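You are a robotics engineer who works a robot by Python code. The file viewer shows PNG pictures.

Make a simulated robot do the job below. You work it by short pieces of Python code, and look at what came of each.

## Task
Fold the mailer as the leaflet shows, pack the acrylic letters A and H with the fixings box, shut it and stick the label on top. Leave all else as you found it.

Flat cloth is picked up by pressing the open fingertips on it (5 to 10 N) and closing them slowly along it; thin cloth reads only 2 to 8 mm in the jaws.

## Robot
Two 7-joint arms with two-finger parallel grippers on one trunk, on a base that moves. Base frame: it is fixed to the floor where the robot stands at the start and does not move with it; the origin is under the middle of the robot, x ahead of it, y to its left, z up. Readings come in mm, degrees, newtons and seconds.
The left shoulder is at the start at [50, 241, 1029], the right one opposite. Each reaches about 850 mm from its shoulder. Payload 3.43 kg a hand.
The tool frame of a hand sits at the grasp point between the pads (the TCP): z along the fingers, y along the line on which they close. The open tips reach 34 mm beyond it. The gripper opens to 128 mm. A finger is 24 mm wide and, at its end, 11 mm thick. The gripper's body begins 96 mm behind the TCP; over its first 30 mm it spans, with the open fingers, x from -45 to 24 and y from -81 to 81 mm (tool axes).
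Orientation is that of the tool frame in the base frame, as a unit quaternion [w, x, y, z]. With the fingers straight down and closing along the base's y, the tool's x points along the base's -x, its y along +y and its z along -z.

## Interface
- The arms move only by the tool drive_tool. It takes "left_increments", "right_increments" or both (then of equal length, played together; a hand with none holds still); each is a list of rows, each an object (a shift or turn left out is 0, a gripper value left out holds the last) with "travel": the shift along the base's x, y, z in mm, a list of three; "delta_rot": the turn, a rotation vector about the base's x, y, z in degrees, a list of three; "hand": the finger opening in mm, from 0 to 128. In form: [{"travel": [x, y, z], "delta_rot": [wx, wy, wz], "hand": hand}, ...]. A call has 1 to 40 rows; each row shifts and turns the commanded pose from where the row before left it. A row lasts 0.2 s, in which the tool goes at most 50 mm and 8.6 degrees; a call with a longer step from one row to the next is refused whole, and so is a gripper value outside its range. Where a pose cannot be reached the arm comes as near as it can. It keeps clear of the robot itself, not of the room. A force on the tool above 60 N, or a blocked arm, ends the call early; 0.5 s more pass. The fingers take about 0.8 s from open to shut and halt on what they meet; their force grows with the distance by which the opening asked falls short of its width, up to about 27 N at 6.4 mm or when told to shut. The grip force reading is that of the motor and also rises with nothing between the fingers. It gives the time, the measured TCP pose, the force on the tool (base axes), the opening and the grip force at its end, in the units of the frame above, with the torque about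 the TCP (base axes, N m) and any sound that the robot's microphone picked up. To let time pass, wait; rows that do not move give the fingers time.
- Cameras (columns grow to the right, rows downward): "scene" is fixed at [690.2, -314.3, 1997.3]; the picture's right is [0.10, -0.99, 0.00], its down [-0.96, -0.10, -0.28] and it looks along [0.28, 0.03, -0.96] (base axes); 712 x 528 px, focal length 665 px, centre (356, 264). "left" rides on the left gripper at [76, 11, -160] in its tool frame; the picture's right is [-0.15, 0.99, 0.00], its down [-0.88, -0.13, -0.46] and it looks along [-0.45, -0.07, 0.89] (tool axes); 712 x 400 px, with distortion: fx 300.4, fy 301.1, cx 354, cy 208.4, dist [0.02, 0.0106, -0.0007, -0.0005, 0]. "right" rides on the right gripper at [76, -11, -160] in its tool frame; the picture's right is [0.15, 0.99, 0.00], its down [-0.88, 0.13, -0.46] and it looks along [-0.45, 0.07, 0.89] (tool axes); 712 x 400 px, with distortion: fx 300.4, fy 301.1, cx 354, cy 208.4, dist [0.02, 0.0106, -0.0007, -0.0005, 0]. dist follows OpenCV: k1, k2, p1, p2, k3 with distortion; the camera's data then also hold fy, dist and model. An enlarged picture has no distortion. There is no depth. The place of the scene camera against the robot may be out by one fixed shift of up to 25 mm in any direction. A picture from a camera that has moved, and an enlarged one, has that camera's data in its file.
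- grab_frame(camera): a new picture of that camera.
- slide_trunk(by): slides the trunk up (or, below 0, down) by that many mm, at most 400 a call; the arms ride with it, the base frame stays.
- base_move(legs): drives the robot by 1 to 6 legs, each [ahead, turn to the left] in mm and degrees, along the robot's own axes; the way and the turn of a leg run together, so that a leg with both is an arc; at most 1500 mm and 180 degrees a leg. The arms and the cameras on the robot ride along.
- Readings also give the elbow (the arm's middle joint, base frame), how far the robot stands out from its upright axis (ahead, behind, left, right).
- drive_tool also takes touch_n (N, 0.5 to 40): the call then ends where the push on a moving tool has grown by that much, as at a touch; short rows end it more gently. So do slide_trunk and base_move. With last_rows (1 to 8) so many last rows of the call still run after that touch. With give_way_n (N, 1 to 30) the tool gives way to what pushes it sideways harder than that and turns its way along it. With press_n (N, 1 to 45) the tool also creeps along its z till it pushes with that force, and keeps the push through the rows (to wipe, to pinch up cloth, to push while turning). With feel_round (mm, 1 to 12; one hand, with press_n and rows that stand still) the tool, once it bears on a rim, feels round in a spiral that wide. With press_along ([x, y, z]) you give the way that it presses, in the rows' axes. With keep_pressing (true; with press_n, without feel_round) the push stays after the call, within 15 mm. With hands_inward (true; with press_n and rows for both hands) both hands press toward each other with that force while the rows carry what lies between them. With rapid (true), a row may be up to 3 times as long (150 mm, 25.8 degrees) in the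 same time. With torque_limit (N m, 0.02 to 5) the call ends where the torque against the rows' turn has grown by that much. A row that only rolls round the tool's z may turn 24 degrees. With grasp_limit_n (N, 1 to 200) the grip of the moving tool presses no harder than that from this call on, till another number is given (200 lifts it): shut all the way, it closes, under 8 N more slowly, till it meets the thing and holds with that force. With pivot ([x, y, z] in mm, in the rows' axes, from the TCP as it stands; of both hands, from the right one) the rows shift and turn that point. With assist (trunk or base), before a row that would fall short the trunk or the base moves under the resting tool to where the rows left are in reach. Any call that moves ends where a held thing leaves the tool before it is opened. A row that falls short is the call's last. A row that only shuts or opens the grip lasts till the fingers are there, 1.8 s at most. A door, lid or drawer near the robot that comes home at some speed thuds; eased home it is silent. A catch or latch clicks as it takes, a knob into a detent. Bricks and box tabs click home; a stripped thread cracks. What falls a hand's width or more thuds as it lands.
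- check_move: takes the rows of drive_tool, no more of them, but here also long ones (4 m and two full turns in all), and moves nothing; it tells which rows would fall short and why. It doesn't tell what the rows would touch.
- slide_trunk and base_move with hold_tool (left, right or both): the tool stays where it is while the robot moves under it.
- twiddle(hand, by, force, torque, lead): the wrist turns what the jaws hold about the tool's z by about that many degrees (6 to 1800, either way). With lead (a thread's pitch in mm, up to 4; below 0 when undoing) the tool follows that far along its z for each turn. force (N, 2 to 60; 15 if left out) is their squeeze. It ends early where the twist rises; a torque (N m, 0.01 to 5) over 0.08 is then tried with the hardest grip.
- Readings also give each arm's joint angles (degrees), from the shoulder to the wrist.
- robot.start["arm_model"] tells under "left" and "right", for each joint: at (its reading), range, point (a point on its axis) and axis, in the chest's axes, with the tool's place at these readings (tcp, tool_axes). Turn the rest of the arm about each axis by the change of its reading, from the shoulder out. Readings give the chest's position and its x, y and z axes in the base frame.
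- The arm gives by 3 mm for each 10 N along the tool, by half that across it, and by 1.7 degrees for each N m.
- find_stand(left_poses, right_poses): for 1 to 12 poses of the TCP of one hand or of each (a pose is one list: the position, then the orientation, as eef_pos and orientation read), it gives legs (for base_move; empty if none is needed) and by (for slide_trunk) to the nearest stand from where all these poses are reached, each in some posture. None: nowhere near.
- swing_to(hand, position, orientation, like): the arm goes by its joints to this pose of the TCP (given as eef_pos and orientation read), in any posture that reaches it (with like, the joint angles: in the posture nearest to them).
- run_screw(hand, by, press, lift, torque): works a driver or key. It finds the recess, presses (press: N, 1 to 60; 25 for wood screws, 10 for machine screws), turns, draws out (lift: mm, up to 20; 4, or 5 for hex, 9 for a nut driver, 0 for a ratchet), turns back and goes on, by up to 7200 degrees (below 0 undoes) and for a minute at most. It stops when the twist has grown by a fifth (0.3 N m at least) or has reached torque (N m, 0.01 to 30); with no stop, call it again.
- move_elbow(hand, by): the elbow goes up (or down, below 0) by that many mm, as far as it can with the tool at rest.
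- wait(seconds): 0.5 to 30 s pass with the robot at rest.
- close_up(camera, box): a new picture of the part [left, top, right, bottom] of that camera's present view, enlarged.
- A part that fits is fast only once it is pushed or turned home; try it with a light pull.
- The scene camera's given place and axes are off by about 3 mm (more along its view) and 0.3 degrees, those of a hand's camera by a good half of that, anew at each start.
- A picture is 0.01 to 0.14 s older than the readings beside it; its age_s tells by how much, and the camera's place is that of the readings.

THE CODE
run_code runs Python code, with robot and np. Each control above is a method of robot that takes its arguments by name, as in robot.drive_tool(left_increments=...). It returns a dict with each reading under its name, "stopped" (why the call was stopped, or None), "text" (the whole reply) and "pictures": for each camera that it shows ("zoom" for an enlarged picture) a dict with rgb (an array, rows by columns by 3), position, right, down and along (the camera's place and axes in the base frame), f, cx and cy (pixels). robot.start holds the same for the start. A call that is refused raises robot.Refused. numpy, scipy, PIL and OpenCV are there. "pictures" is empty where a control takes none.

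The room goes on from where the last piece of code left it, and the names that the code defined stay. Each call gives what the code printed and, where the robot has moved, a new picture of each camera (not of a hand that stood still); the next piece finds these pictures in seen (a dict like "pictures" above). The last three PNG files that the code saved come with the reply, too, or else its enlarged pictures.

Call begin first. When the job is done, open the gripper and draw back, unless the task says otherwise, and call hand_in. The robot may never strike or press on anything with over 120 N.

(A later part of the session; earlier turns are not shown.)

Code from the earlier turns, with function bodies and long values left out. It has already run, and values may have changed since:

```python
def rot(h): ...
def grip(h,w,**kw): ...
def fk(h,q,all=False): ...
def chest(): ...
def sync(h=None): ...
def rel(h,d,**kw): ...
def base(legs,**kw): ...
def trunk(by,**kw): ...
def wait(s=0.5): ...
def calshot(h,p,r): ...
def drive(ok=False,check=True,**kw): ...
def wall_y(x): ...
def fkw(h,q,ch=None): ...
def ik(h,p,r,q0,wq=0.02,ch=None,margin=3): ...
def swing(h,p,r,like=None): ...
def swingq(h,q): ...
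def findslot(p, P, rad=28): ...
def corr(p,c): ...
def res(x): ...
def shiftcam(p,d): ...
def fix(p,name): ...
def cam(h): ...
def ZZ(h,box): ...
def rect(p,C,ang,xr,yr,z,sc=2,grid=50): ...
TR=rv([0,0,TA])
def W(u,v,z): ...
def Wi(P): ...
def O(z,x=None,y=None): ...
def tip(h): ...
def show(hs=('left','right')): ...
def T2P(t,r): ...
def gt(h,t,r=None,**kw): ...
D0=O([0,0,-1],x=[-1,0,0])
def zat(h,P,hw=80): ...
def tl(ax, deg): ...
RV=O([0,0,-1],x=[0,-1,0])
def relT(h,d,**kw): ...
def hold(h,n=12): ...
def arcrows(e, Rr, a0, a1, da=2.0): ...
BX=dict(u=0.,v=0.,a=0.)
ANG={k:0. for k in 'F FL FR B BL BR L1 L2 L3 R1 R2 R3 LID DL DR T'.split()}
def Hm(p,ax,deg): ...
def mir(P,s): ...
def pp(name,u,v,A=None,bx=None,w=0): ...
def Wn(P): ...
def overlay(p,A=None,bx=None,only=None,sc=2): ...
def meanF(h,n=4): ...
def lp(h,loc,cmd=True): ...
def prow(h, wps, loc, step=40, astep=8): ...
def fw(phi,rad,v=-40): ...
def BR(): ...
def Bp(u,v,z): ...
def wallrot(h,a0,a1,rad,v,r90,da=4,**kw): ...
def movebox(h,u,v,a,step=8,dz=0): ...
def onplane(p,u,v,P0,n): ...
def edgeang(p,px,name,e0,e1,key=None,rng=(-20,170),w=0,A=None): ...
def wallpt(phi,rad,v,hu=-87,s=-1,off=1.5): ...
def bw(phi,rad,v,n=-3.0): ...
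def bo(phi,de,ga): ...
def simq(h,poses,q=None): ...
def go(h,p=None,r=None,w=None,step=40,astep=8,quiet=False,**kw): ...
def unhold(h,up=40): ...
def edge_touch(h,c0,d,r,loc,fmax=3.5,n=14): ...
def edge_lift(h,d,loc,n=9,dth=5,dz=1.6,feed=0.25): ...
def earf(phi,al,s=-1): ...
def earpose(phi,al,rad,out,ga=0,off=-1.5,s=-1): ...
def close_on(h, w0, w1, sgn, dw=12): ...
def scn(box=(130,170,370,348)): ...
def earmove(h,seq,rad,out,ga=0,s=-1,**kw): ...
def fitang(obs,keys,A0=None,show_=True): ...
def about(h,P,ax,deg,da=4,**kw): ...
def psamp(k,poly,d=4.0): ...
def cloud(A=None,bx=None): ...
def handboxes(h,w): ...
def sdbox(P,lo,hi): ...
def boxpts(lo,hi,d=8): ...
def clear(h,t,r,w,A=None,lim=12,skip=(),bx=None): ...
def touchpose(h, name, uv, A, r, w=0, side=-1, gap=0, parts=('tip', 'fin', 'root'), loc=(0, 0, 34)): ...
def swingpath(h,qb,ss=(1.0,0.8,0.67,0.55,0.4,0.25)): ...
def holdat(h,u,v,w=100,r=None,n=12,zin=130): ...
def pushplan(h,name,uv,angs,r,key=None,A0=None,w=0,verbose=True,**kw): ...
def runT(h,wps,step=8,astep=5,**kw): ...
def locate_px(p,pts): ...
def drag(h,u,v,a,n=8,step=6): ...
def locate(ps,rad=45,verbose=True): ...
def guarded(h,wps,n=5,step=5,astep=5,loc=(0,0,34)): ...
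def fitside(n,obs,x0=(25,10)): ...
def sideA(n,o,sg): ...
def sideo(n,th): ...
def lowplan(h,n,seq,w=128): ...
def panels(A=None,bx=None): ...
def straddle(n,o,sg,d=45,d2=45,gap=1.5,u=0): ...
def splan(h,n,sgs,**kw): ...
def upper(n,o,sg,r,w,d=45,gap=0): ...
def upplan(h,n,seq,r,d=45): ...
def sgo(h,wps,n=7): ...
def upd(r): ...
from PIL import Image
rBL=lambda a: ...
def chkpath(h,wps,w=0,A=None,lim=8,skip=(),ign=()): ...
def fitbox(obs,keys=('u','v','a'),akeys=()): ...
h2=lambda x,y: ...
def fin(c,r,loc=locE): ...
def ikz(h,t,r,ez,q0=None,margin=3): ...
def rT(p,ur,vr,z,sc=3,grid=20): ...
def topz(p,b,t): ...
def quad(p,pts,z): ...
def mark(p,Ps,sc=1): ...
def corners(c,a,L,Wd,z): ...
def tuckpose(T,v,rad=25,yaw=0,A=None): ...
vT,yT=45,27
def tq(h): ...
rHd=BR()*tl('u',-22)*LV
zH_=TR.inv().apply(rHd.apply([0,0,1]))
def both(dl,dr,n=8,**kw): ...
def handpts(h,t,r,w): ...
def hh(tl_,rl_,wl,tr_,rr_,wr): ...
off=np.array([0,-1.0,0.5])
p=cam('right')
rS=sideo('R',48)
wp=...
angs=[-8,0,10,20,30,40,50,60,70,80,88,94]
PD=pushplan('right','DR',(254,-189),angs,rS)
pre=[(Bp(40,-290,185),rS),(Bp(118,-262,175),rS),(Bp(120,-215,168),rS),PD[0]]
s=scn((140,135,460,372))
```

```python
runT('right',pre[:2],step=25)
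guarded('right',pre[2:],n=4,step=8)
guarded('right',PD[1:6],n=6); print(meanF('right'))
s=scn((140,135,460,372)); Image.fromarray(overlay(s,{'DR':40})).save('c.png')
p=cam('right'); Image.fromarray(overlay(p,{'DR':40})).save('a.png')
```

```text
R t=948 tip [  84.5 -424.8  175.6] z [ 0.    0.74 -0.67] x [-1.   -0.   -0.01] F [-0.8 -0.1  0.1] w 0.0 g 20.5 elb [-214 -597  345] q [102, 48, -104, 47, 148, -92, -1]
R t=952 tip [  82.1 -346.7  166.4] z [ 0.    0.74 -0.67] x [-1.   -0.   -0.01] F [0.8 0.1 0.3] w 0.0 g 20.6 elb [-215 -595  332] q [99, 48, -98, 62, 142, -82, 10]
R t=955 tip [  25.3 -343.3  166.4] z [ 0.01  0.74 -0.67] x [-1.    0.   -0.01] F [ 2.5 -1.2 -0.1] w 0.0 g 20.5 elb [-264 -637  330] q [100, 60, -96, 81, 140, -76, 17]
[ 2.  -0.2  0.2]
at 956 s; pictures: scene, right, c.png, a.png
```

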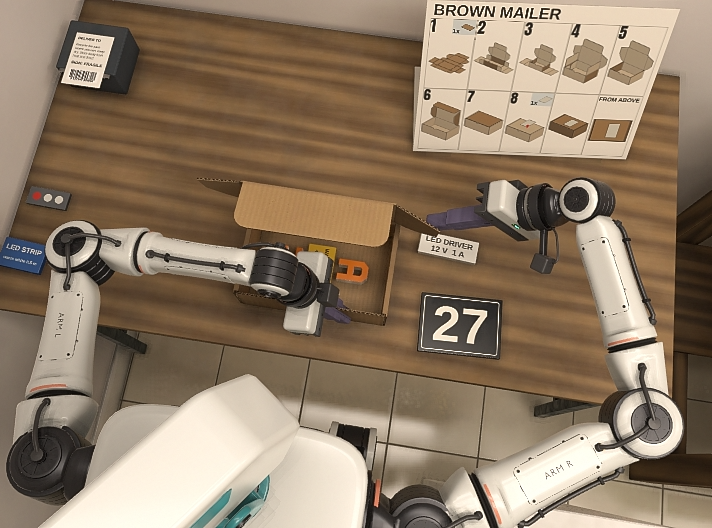

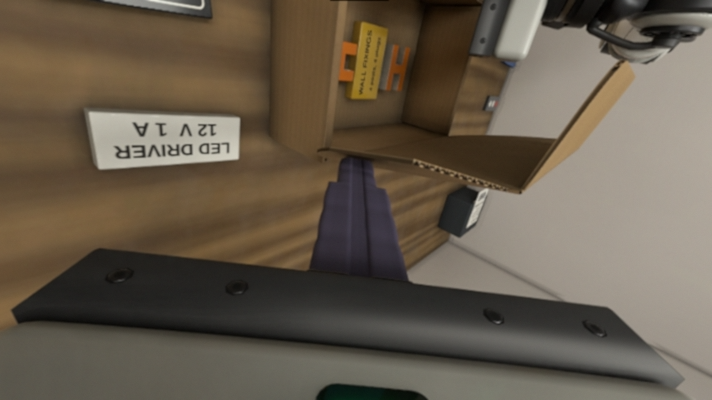

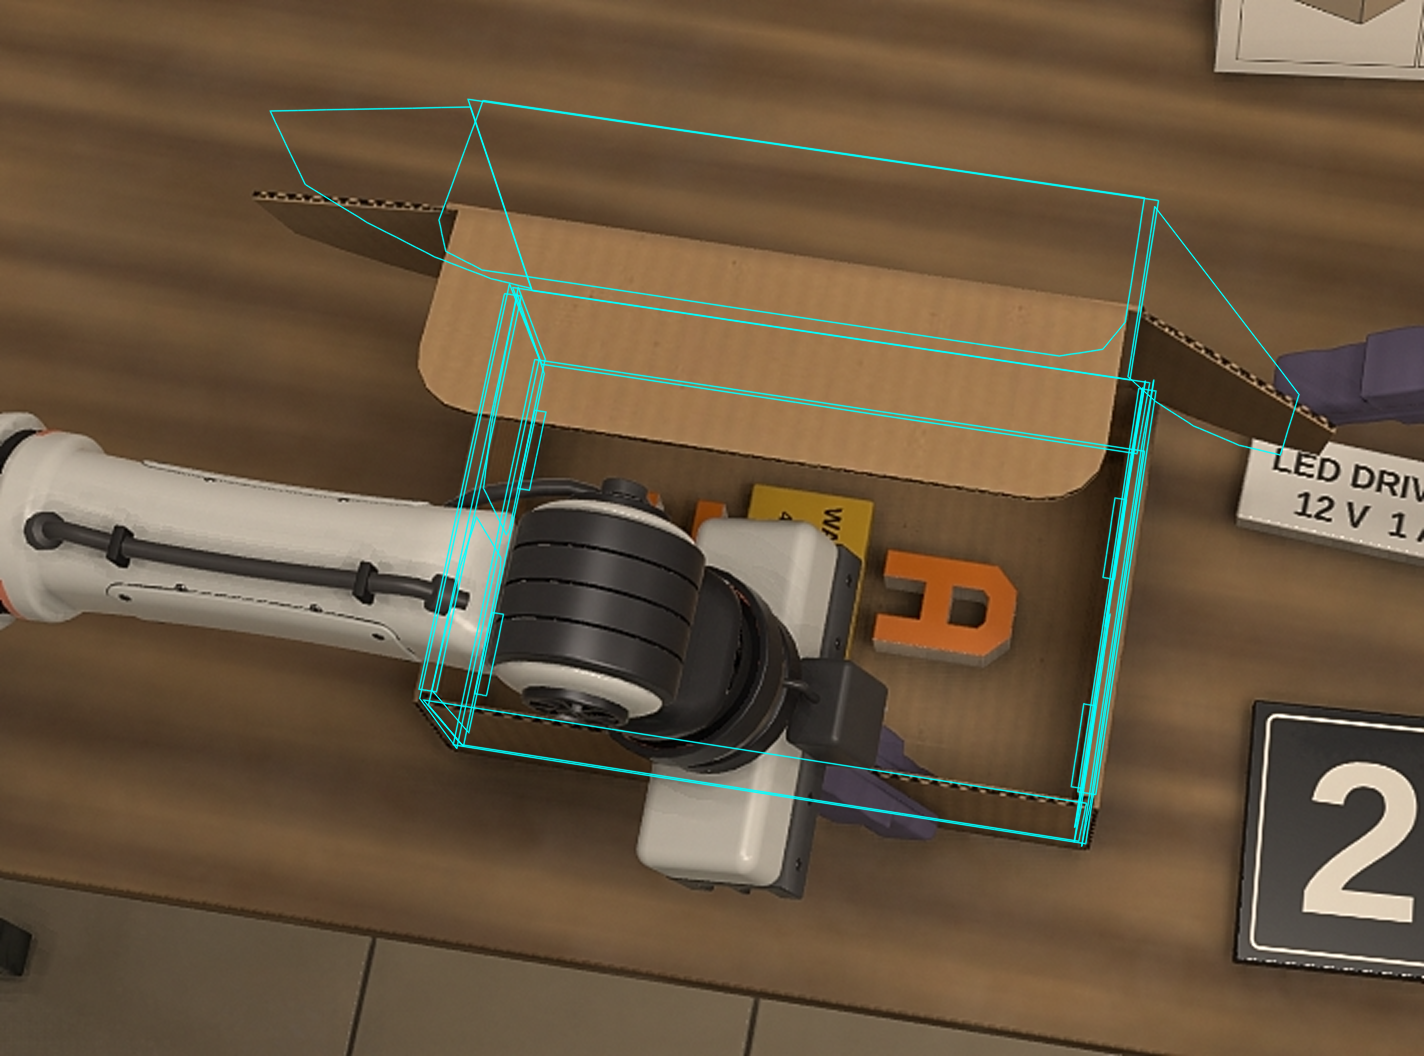

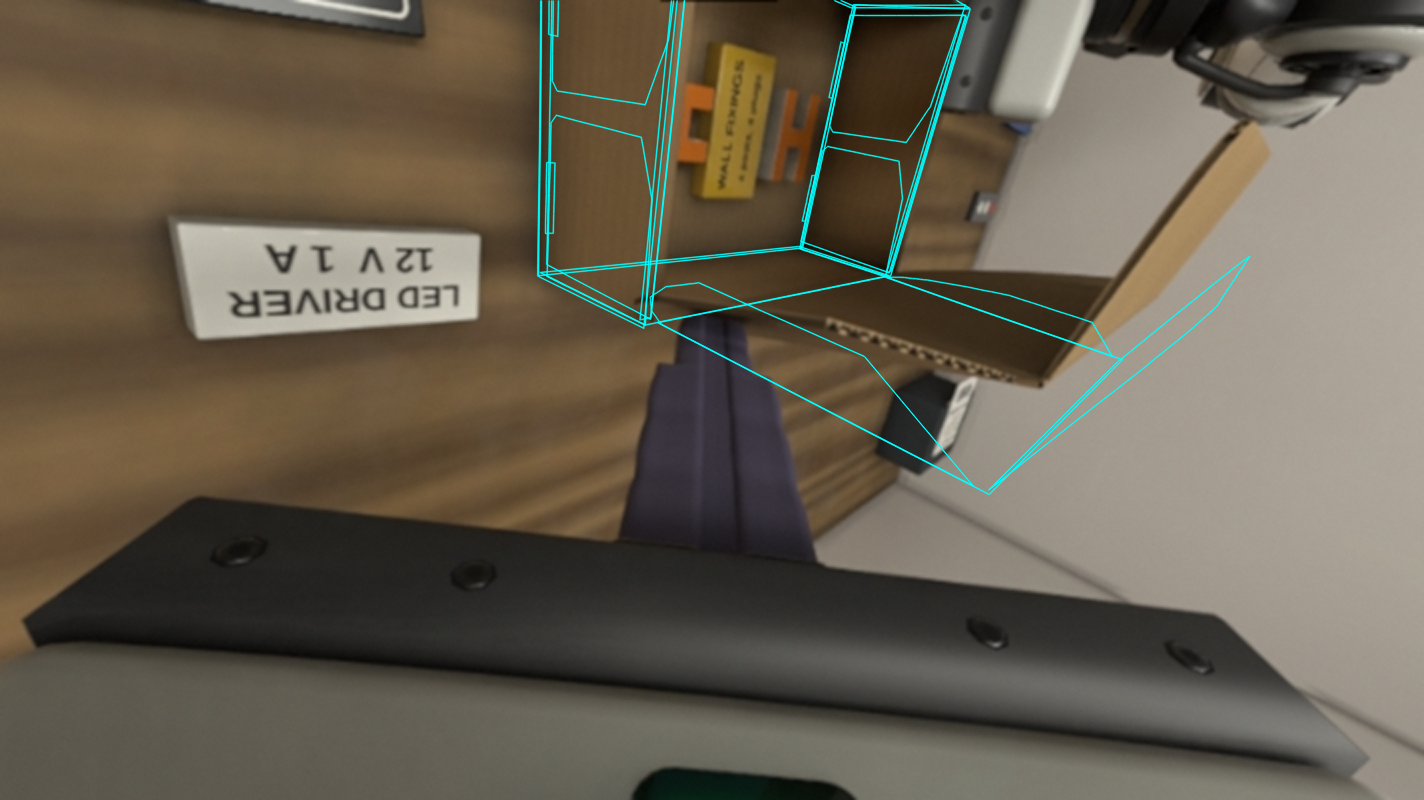

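```python
obs=[(s,h2(254,194),'DL',310,202),(s,h2(448,205),'LID',344,123),(s,h2(1140,308),'LID',344,-123),(s,h2(1333,431),'DR',310,-202),(p,h2(828,322),'DR',310,-202),(p,h2(1042,385),'LID',344,-123)]
A=fitang(obs,['LID','DR']); ANG.update(A)
def dplan(h,n,seq,r,uv=(245,62)):
    sg=1 if n=='DL' else -1; out=[]
    for a,lid in seq:
        A={n:a,'LID':lid}; t=touchpose(h,n,(uv[0],sg*(123+uv[1])),A,r,0)
        c=[x for x in clear(h,t,r,0,A,lim=6) if not x.startswith((n+'/tip',n+'/fin'))]
        print(a,lid,t-[BX['u'],BX['v'],0],c); out.append((t,r))
    return out
PD=dplan('right','DR',[(33,13),(43,12),(54,10),(65,8)],rS)
guarded('right',PD,n=6); print(meanF('right'))
s=scn((140,135,460,372)); Image.fromarray(overlay(s,{'DR':65,'LID':8})).save('c.png')
p=cam('right'); Image.fromarray(overlay(p,{'DR':65,'LID':8})).save('a.png')
```

```text
{'LID': 12.2, 'DR': 21.0} [ -1.   -0.8  -1.   -0.    0.6   0.1  -1.5   0.5  -8.3  -1.3 -10.2   1. ]
33 13 [  50.4 -181.9  149.3] []
43 12 [  41.  -176.2  147.8] []
54 10 [  34.2 -169.3  147.9] []
65 8 [  27.8 -159.   148.7] []
R t=959 tip [  -6.5 -320.1  149. ] z [ 0.01  0.74 -0.67] x [-1.    0.   -0.01] F [ 2.9 -1.2 -1.3] w 0.0 g 20.7 elb [-283 -646  324] q [100, 64, -99, 93, 138, -69, 20]
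[ 2.8 -1.  -0.4]
at 960 s; pictures: scene, right, c.png, a.png
```

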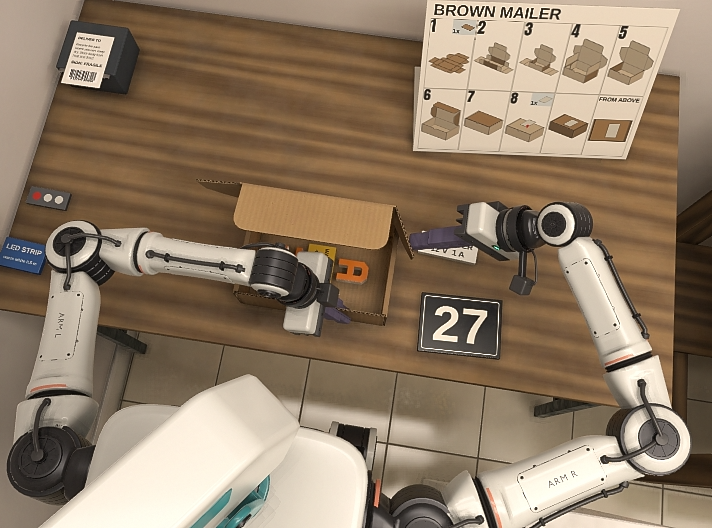

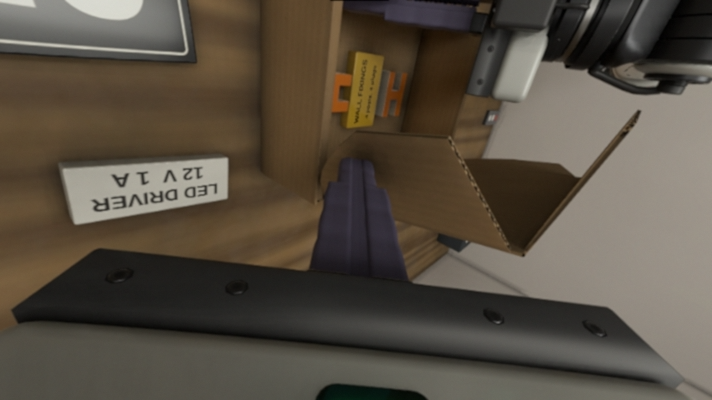

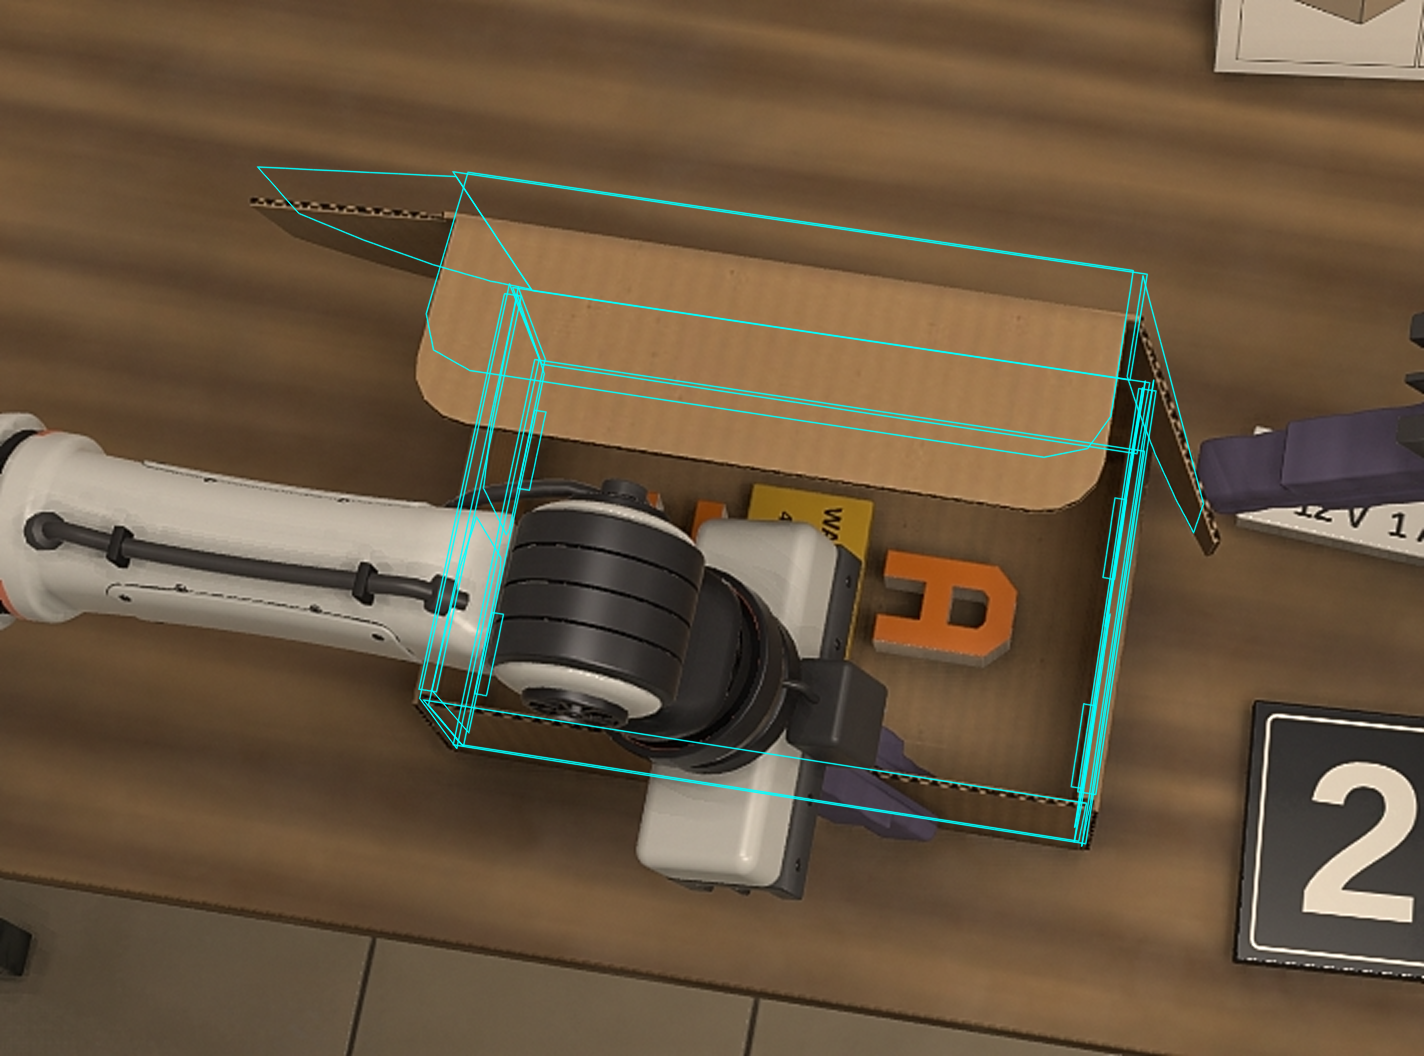

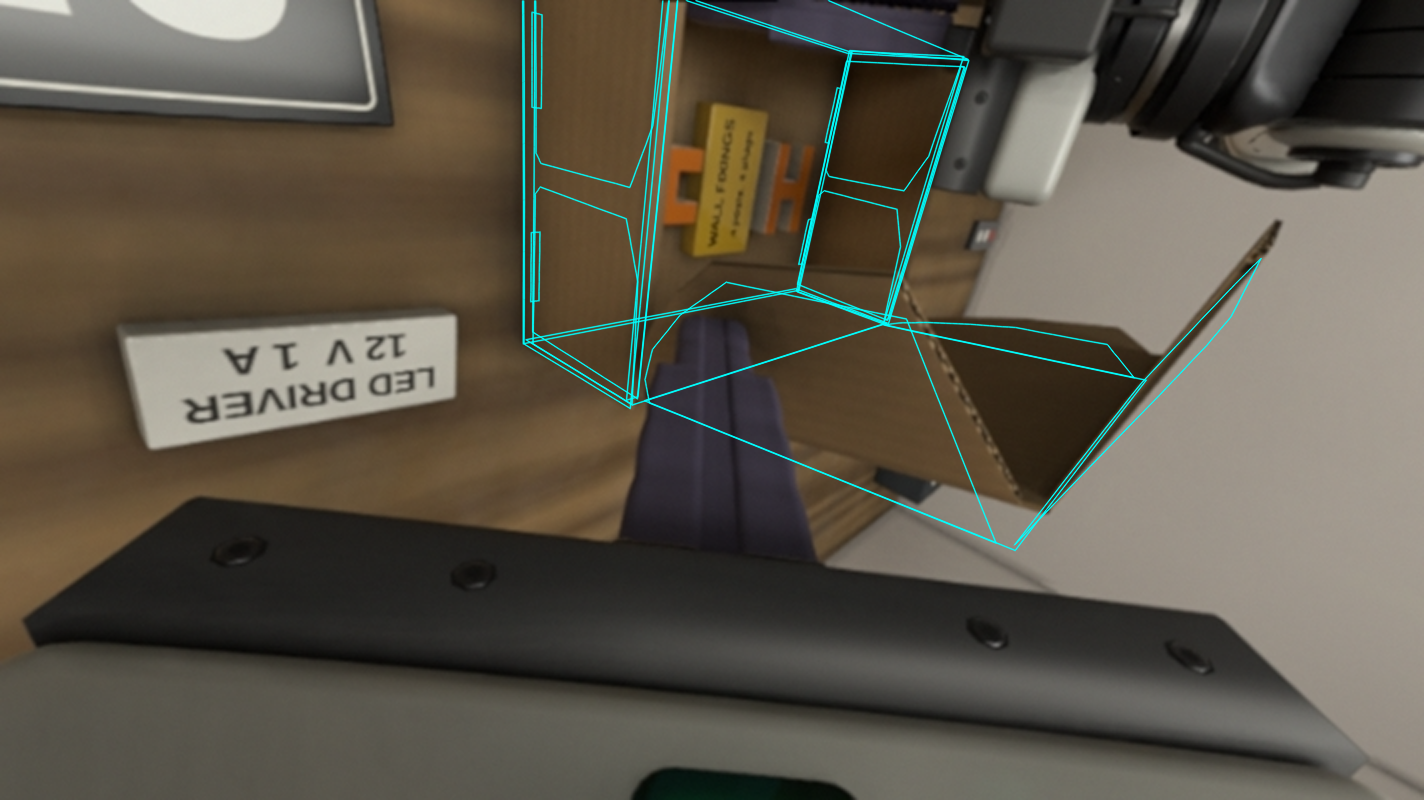

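```python
PD=dplan('right','DR',[(73,7),(82,6),(90,5)],rS,uv=(245,60))
guarded('right',PD,n=6); print(meanF('right'))
p=cam('right'); Image.fromarray(overlay(p,{'DR':90,'LID':8})).save('a.png')
back=dplan('right','DR',[(75,5),(60,4),(45,4)],rS,uv=(245,60))
runT('right',back,step=6)
runT('right',[(Bp(30,-235,160),rS)],step=15)
s=scn((140,135,460,372)); Image.fromarray(overlay(s,{'DR':60,'LID':3})).save('c.png')
```

```text
73 7 [  26.2 -150.4  149.4] []
82 6 [  23.6 -140.5  150.1] []
90 5 [  22.9 -131.9  151.1] []
R t=962 tip [ -10.7 -292.4  152. ] z [ 0.    0.74 -0.67] x [-1.    0.   -0.01] F [ 1.7 -2.1 -0.7] w 0.0 g 20.9 elb [-272 -643  328] q [101, 62, -98, 96, 137, -66, 24]
[ 2.1 -1.6 -0.9]
75 5 [  27.6 -148.5  151.4] []
60 4 [  38.3 -164.   153.1] []
45 4 [  51.4 -175.4  153.9] []
R t=965 tip [  16.8 -337.2  153.8] z [ 0.    0.74 -0.67] x [-1.    0.   -0.01] F [ 1.  -0.  -0.5] w 0.0 g 20.4 elb [-266 -637  324] q [99, 61, -96, 84, 139, -74, 17]
R t=967 tip [  -2.8 -395.6  159.8] z [ 0.01  0.74 -0.67] x [-1.    0.   -0.01] F [ 0.2 -0.7 -0.7] w 0.0 g 20.7 elb [-297 -656  321] q [101, 67, -98, 83, 140, -81, 12]
at 967 s; pictures: scene, right, a.png, c.png
```

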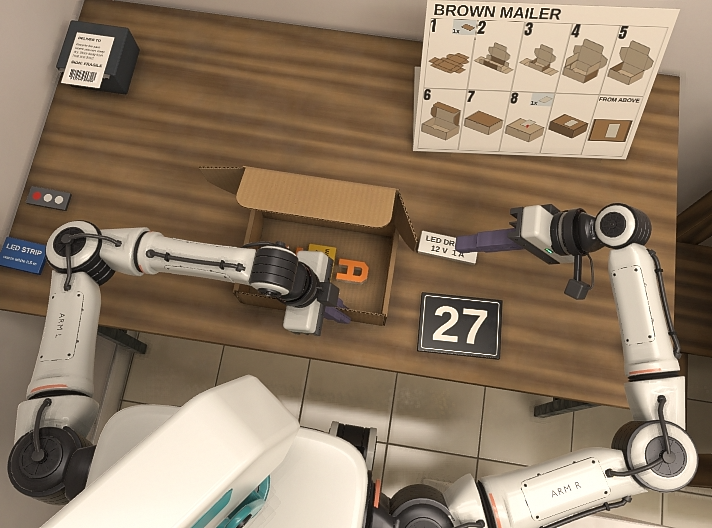

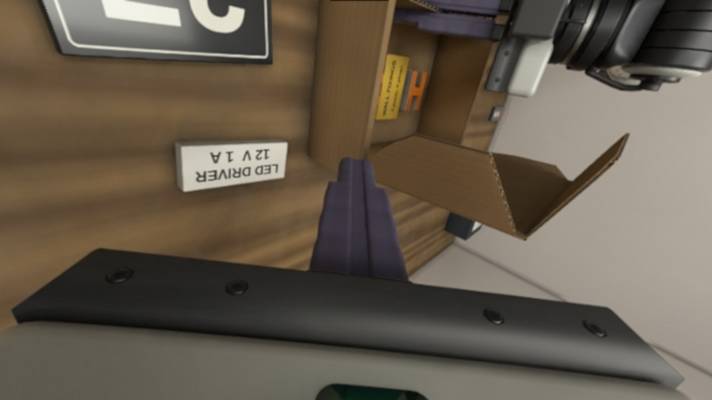

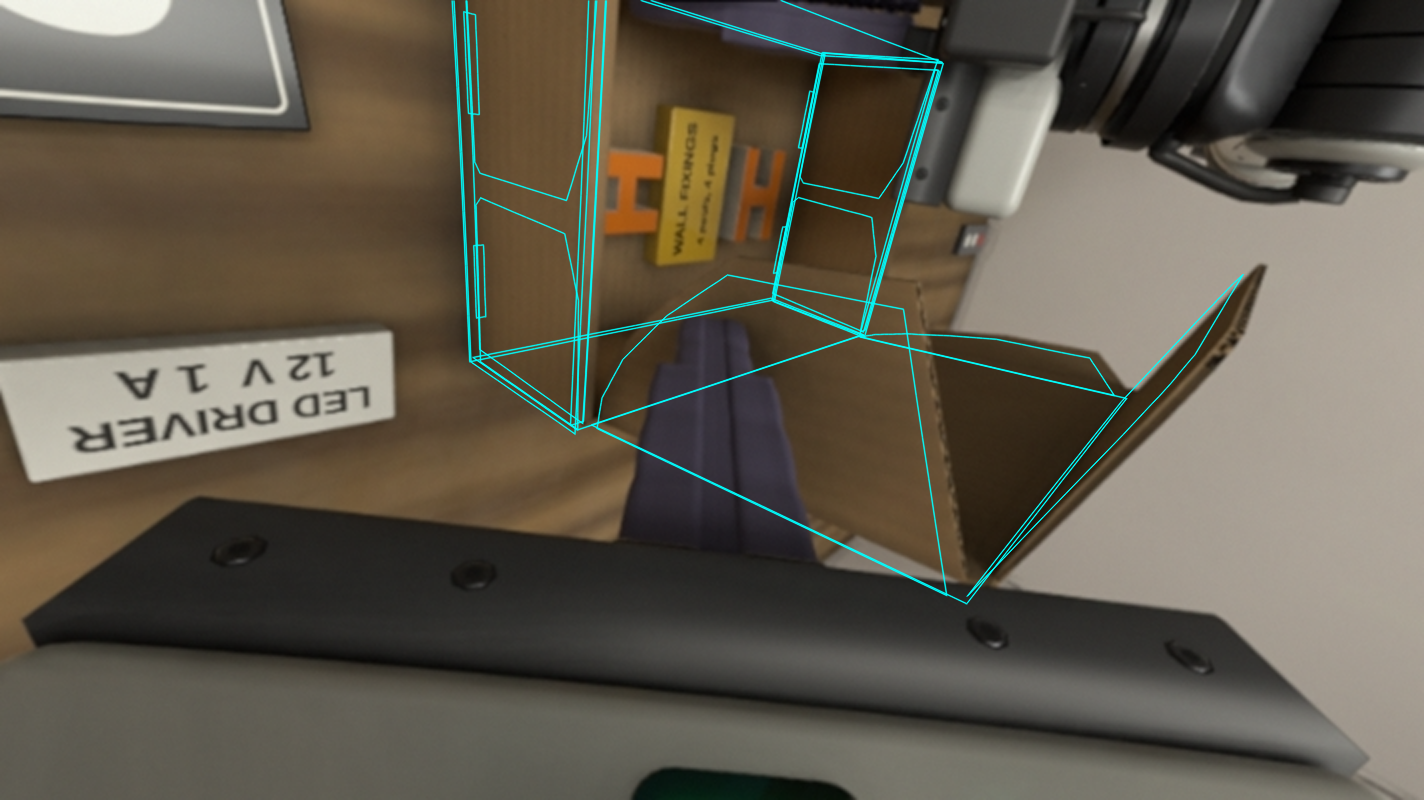

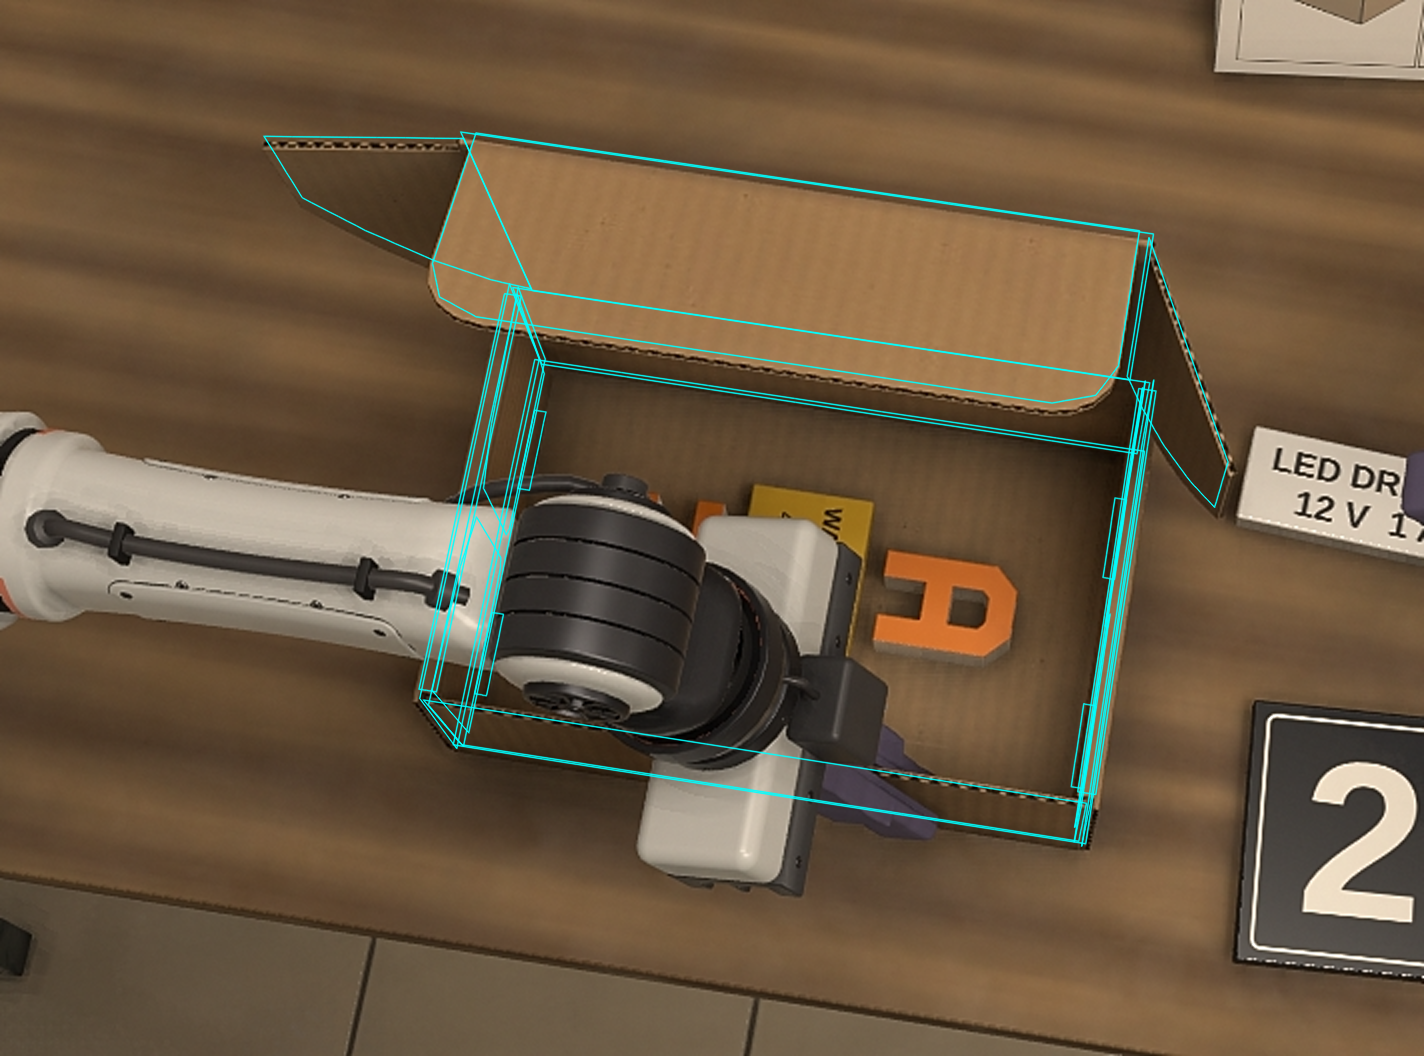

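```python
ANG.update(DR=59,LID=3.8)
relT('left',[0,0,1.5],quiet=True); grip('left',24); sync('left')
rSL=sideo('L',48)
wl=[(Bp(-88,-62,25)-zH_*100,rHd),(Bp(-85,150,150),rHd,0),(Bp(-30,240,165),tl('u',-35)*tl('z',-45)*D0),(Bp(45,245,165),rSL)]
chkpath('left',wl,w=24)
rHdR=BR()*tl('u',22)*RV; zHR=TR.inv().apply(rHdR.apply([0,0,1])); tHR=Bp(-88,62,25)
wr=[(Bp(-60,-235,160),tl('u',35)*tl('z',45)*D0,30),(Bp(-88,-120,150),rHdR),(tHR-zHR*100,rHdR)]
chkpath('right',wr+[(tHR,rHdR)],w=30)
```

```text
L t=968 tip [-123.2 -223.8   23.5] z [ 0.   -0.37 -0.93] x [ 0.    0.93 -0.37] F [ 0.6 -0.2  0.2] w 23.7 g 0.1 elb [-136  175  239] q [78, 17, -83, 110, 80, -76, 2]
[-124. -186.  118.] [ 87  22 -73 113  93 -84   1] err 0.0 elb [-138.  204.  287.] {'T/body': 7.9}
[-120.  -12.  150.] [ 85  54 -62 123 108 -90 -19] err 0.0 elb [-235.  344.  289.] {'T/body': 6.0}
[-65.  78. 165.] [ 80  69 -61 106 119 -87  -4] err 0.0 elb [-304.  386.  285.] {}
[ 10.  83. 165.] [ 79  62 -65  84 127 -85  24] err 0.0 elb [-270.  368.  275.] {}
elbow v range 180.0 386.0
[ -96. -397.  160.] [106  79 -93 109 127 -83 -14] err 0.0 elb [-360. -680.  319.] {}
[-124. -282.  150.] [108  61 -90 123 116 -79 -27] err 0.0 elb [-273. -639.  352.] {}
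[-123. -137.  118.] [106  34 -93 118 107 -67  -7] err 0.0 elb [-175. -535.  371.] {'T/body': 7.9}
[-123. -100.   25.] [  97   26 -102  116   92  -57   -1] err 0.0 elb [-148. -496.  330.] {'T/body': 7.9}
elbow v range -680.0 -496.0
at 968 s; pictures: scene, left
```

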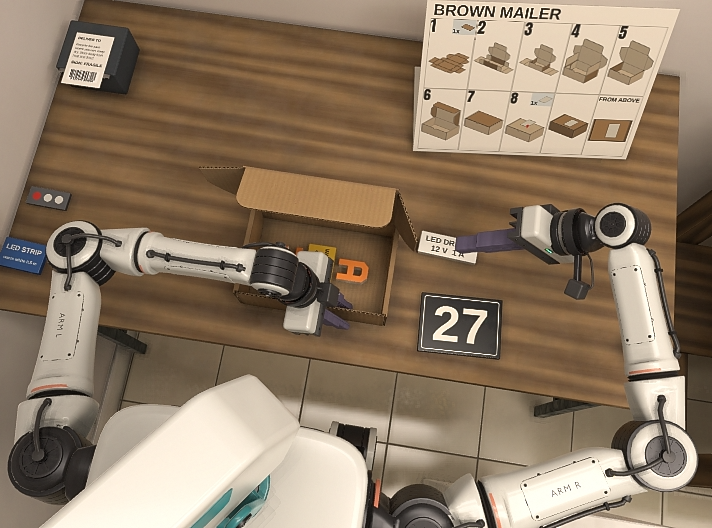

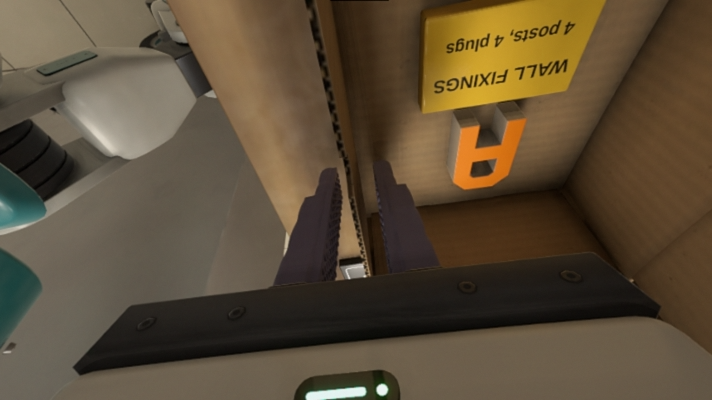

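```python
wl[1]=(Bp(-95,150,145),rHd,0)
runT('left',wl[:1],step=15); runT('left',wl[1:],step=30,astep=8)
wr[1]=(Bp(-95,-120,145),rHdR)
runT('right',wr,step=30,astep=8)
guarded('right',[(tHR,rHdR)],n=4,step=12)
grip('right',0); relT('right',[0,0,-1.5]); print(meanF('right'))
PL=dplan('left','DL',[(-10,3),(0,4),(8,8),(16,11),(24,12),(33,13),(43,12),(54,11),(65,9),(73,8),(82,7),(90,6)],rSL,uv=(248,63))
pre=[(Bp(118,245,165),rSL),(Bp(118,212,158),rSL),PL[0]]
chkpath('left',pre,w=0,ign=('DL/tip',))
```

```text
L t=970 tip [-123.7 -185.5  119.3] z [-0.   -0.38 -0.93] x [ 0.    0.93 -0.38] F [0.1 0.  0.3] w 23.7 g 0.0 elb [-139  204  285] q [86, 23, -73, 114, 92, -84, 1]
L t=974 tip [  9.2  83.3 165.9] z [-0.01 -0.74 -0.67] x [-1.    0.    0.01] F [ 0.  -0.1  0.2] w 0.0 g 21.1 elb [-272  368  278] q [76, 61, -63, 84, 126, -85, 24]
R t=977 tip [-120.1 -136.8  119. ] z [-0.    0.37 -0.93] x [-0.   -0.93 -0.37] F [-0.4 -0.6  0.7] w 29.8 g 0.1 elb [-174 -532  372] q [105, 34, -94, 118, 106, -66, -7]
R t=982 tip [-123.   -98.    25.4] z [-0.    0.38 -0.93] x [-0.   -0.93 -0.38] F [ 0.5  0.5 -0.3] w 29.8 g 0.2 elb [-145 -494  332] q [96, 26, -102, 116, 91, -57, -1]
R t=983 tip [-123.   -98.1   25.4] z [-0.    0.38 -0.93] x [ 0.   -0.93 -0.38] F [ 0.1 -0.3  0. ] w 2.9 g 27.2 elb [-148 -495  332] q [95, 26, -102, 115, 91, -57, -1]
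R t=983 tip [-123.   -98.1   25.4] z [ 0.    0.38 -0.93] x [ 0.   -0.93 -0.38] F [-1.3 -0.4  4.5] w 2.9 g 27.1 elb [-148 -495  332] q [95, 26, -102, 115, 91, -57, -1]
[-0.8 -1.2  3.8]
-10 3 [112.3 182.1 160.1] []
0 4 [ 97.7 185.9 159.7] []
8 8 [ 82.9 187.1 158.9] []
16 11 [ 70.7 187.2 157. ] []
24 12 [ 59.9 185.6 154.7] []
33 13 [ 50.  183.  152.3] []
43 12 [ 40.5 177.4 150.7] []
54 11 [ 32.3 170.3 149.8] []
65 9 [ 26.  160.1 150.5] []
73 8 [ 22.2 151.6 150.9] []
82 7 [ 19.5 141.7 151.6] []
90 6 [ 18.6 131.9 152.6] []
[ 83.  83. 165.] [ 82  47 -67  61 123 -91  17] err 0.0 elb [-209.  320.  285.] {}
[ 83.  50. 158.] [ 81  46 -67  65 123 -86  20] err 0.0 elb [-205.  315.  280.] {}
[ 77.  20. 160.] [ 81  45 -67  70 122 -83  24] err 0.0 elb [-203.  312.  279.] {}
elbow v range 312.0 359.0
at 984 s; pictures: scene, right, left
```

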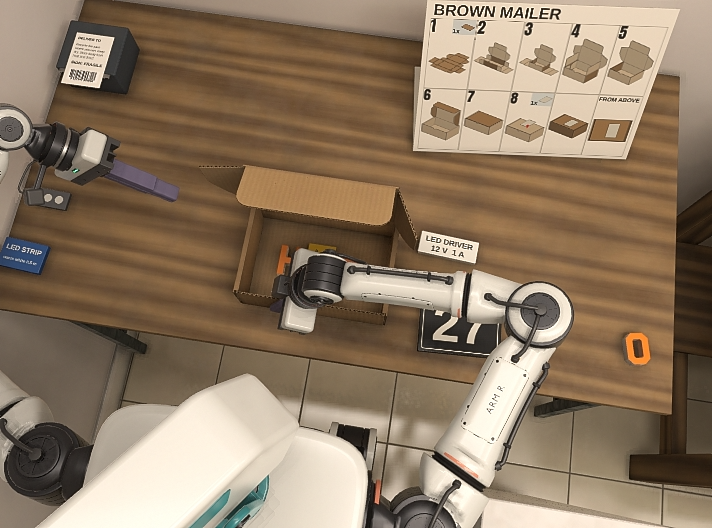

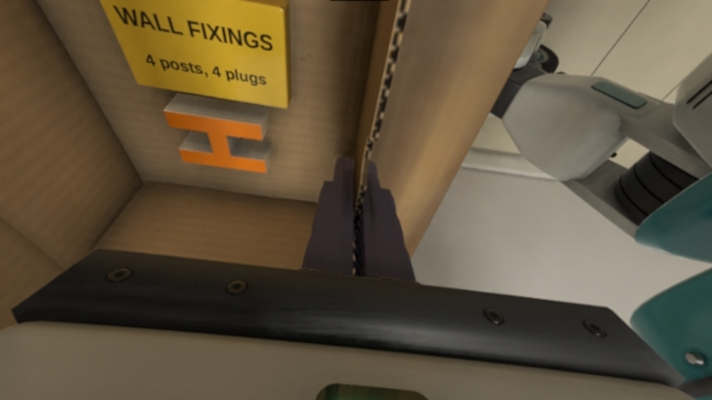

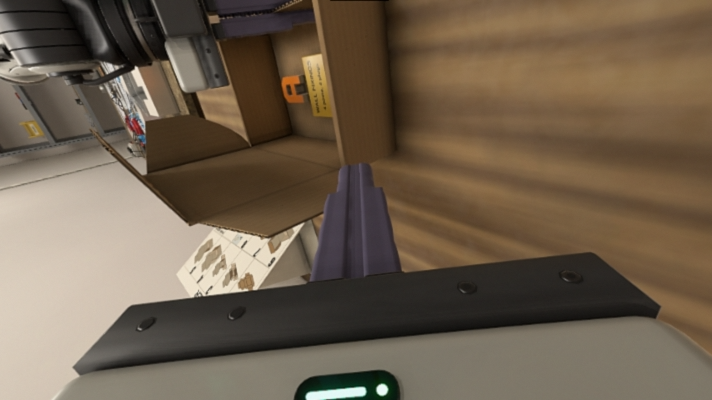

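```python
runT('left',pre[:1],step=25)
guarded('left',pre[1:],n=4,step=8)
guarded('left',PL[1:7],n=6); print(meanF('left'))
p=cam('left'); Image.fromarray(overlay(p,{'DL':43,'LID':12})).save('b.png')
guarded('left',PL[7:],n=6); print(meanF('left'))
p=cam('left'); Image.fromarray(overlay(p,{'DL':90,'LID':9})).save('a.png')
s=scn((140,135,460,372)); Image.fromarray(overlay(s,{'DL':90,'LID':9})).save('c.png')
```

```text
L t=985 tip [ 82.1  83.3 165.6] z [ 0.   -0.74 -0.67] x [-1. -0. -0.] F [-0.5  0.9 -0.1] w 0.0 g 21.2 elb [-209  317  280] q [81, 47, -65, 61, 122, -91, 17]
L t=988 tip [ 76.3  21.8 160.3] z [ 0.   -0.74 -0.67] x [-1. -0. -0.] F [0.3 0.1 0.3] w 0.0 g 20.9 elb [-206  315  278] q [81, 46, -67, 70, 122, -83, 24]
L t=992 tip [  4.7  15.7 151.5] z [ 0.01 -0.74 -0.67] x [-1.   -0.01 -0.  ] F [2.2 0.9 0.6] w 0.0 g 21.2 elb [-255  358  272] q [77, 58, -67, 93, 124, -75, 31]
[2.8 0.3 0.3]
L t=996 tip [-16.9 -31.4 151.5] z [ 0.   -0.74 -0.67] x [-1. -0. -0.] F [ 0.9  1.2 -0.3] w 0.0 g 21.4 elb [-246  353  271] q [77, 57, -68, 101, 121, -70, 40]
[ 1.1  2.  -0.9]
at 997 s; pictures: scene, left, b.png, a.png, c.png
```

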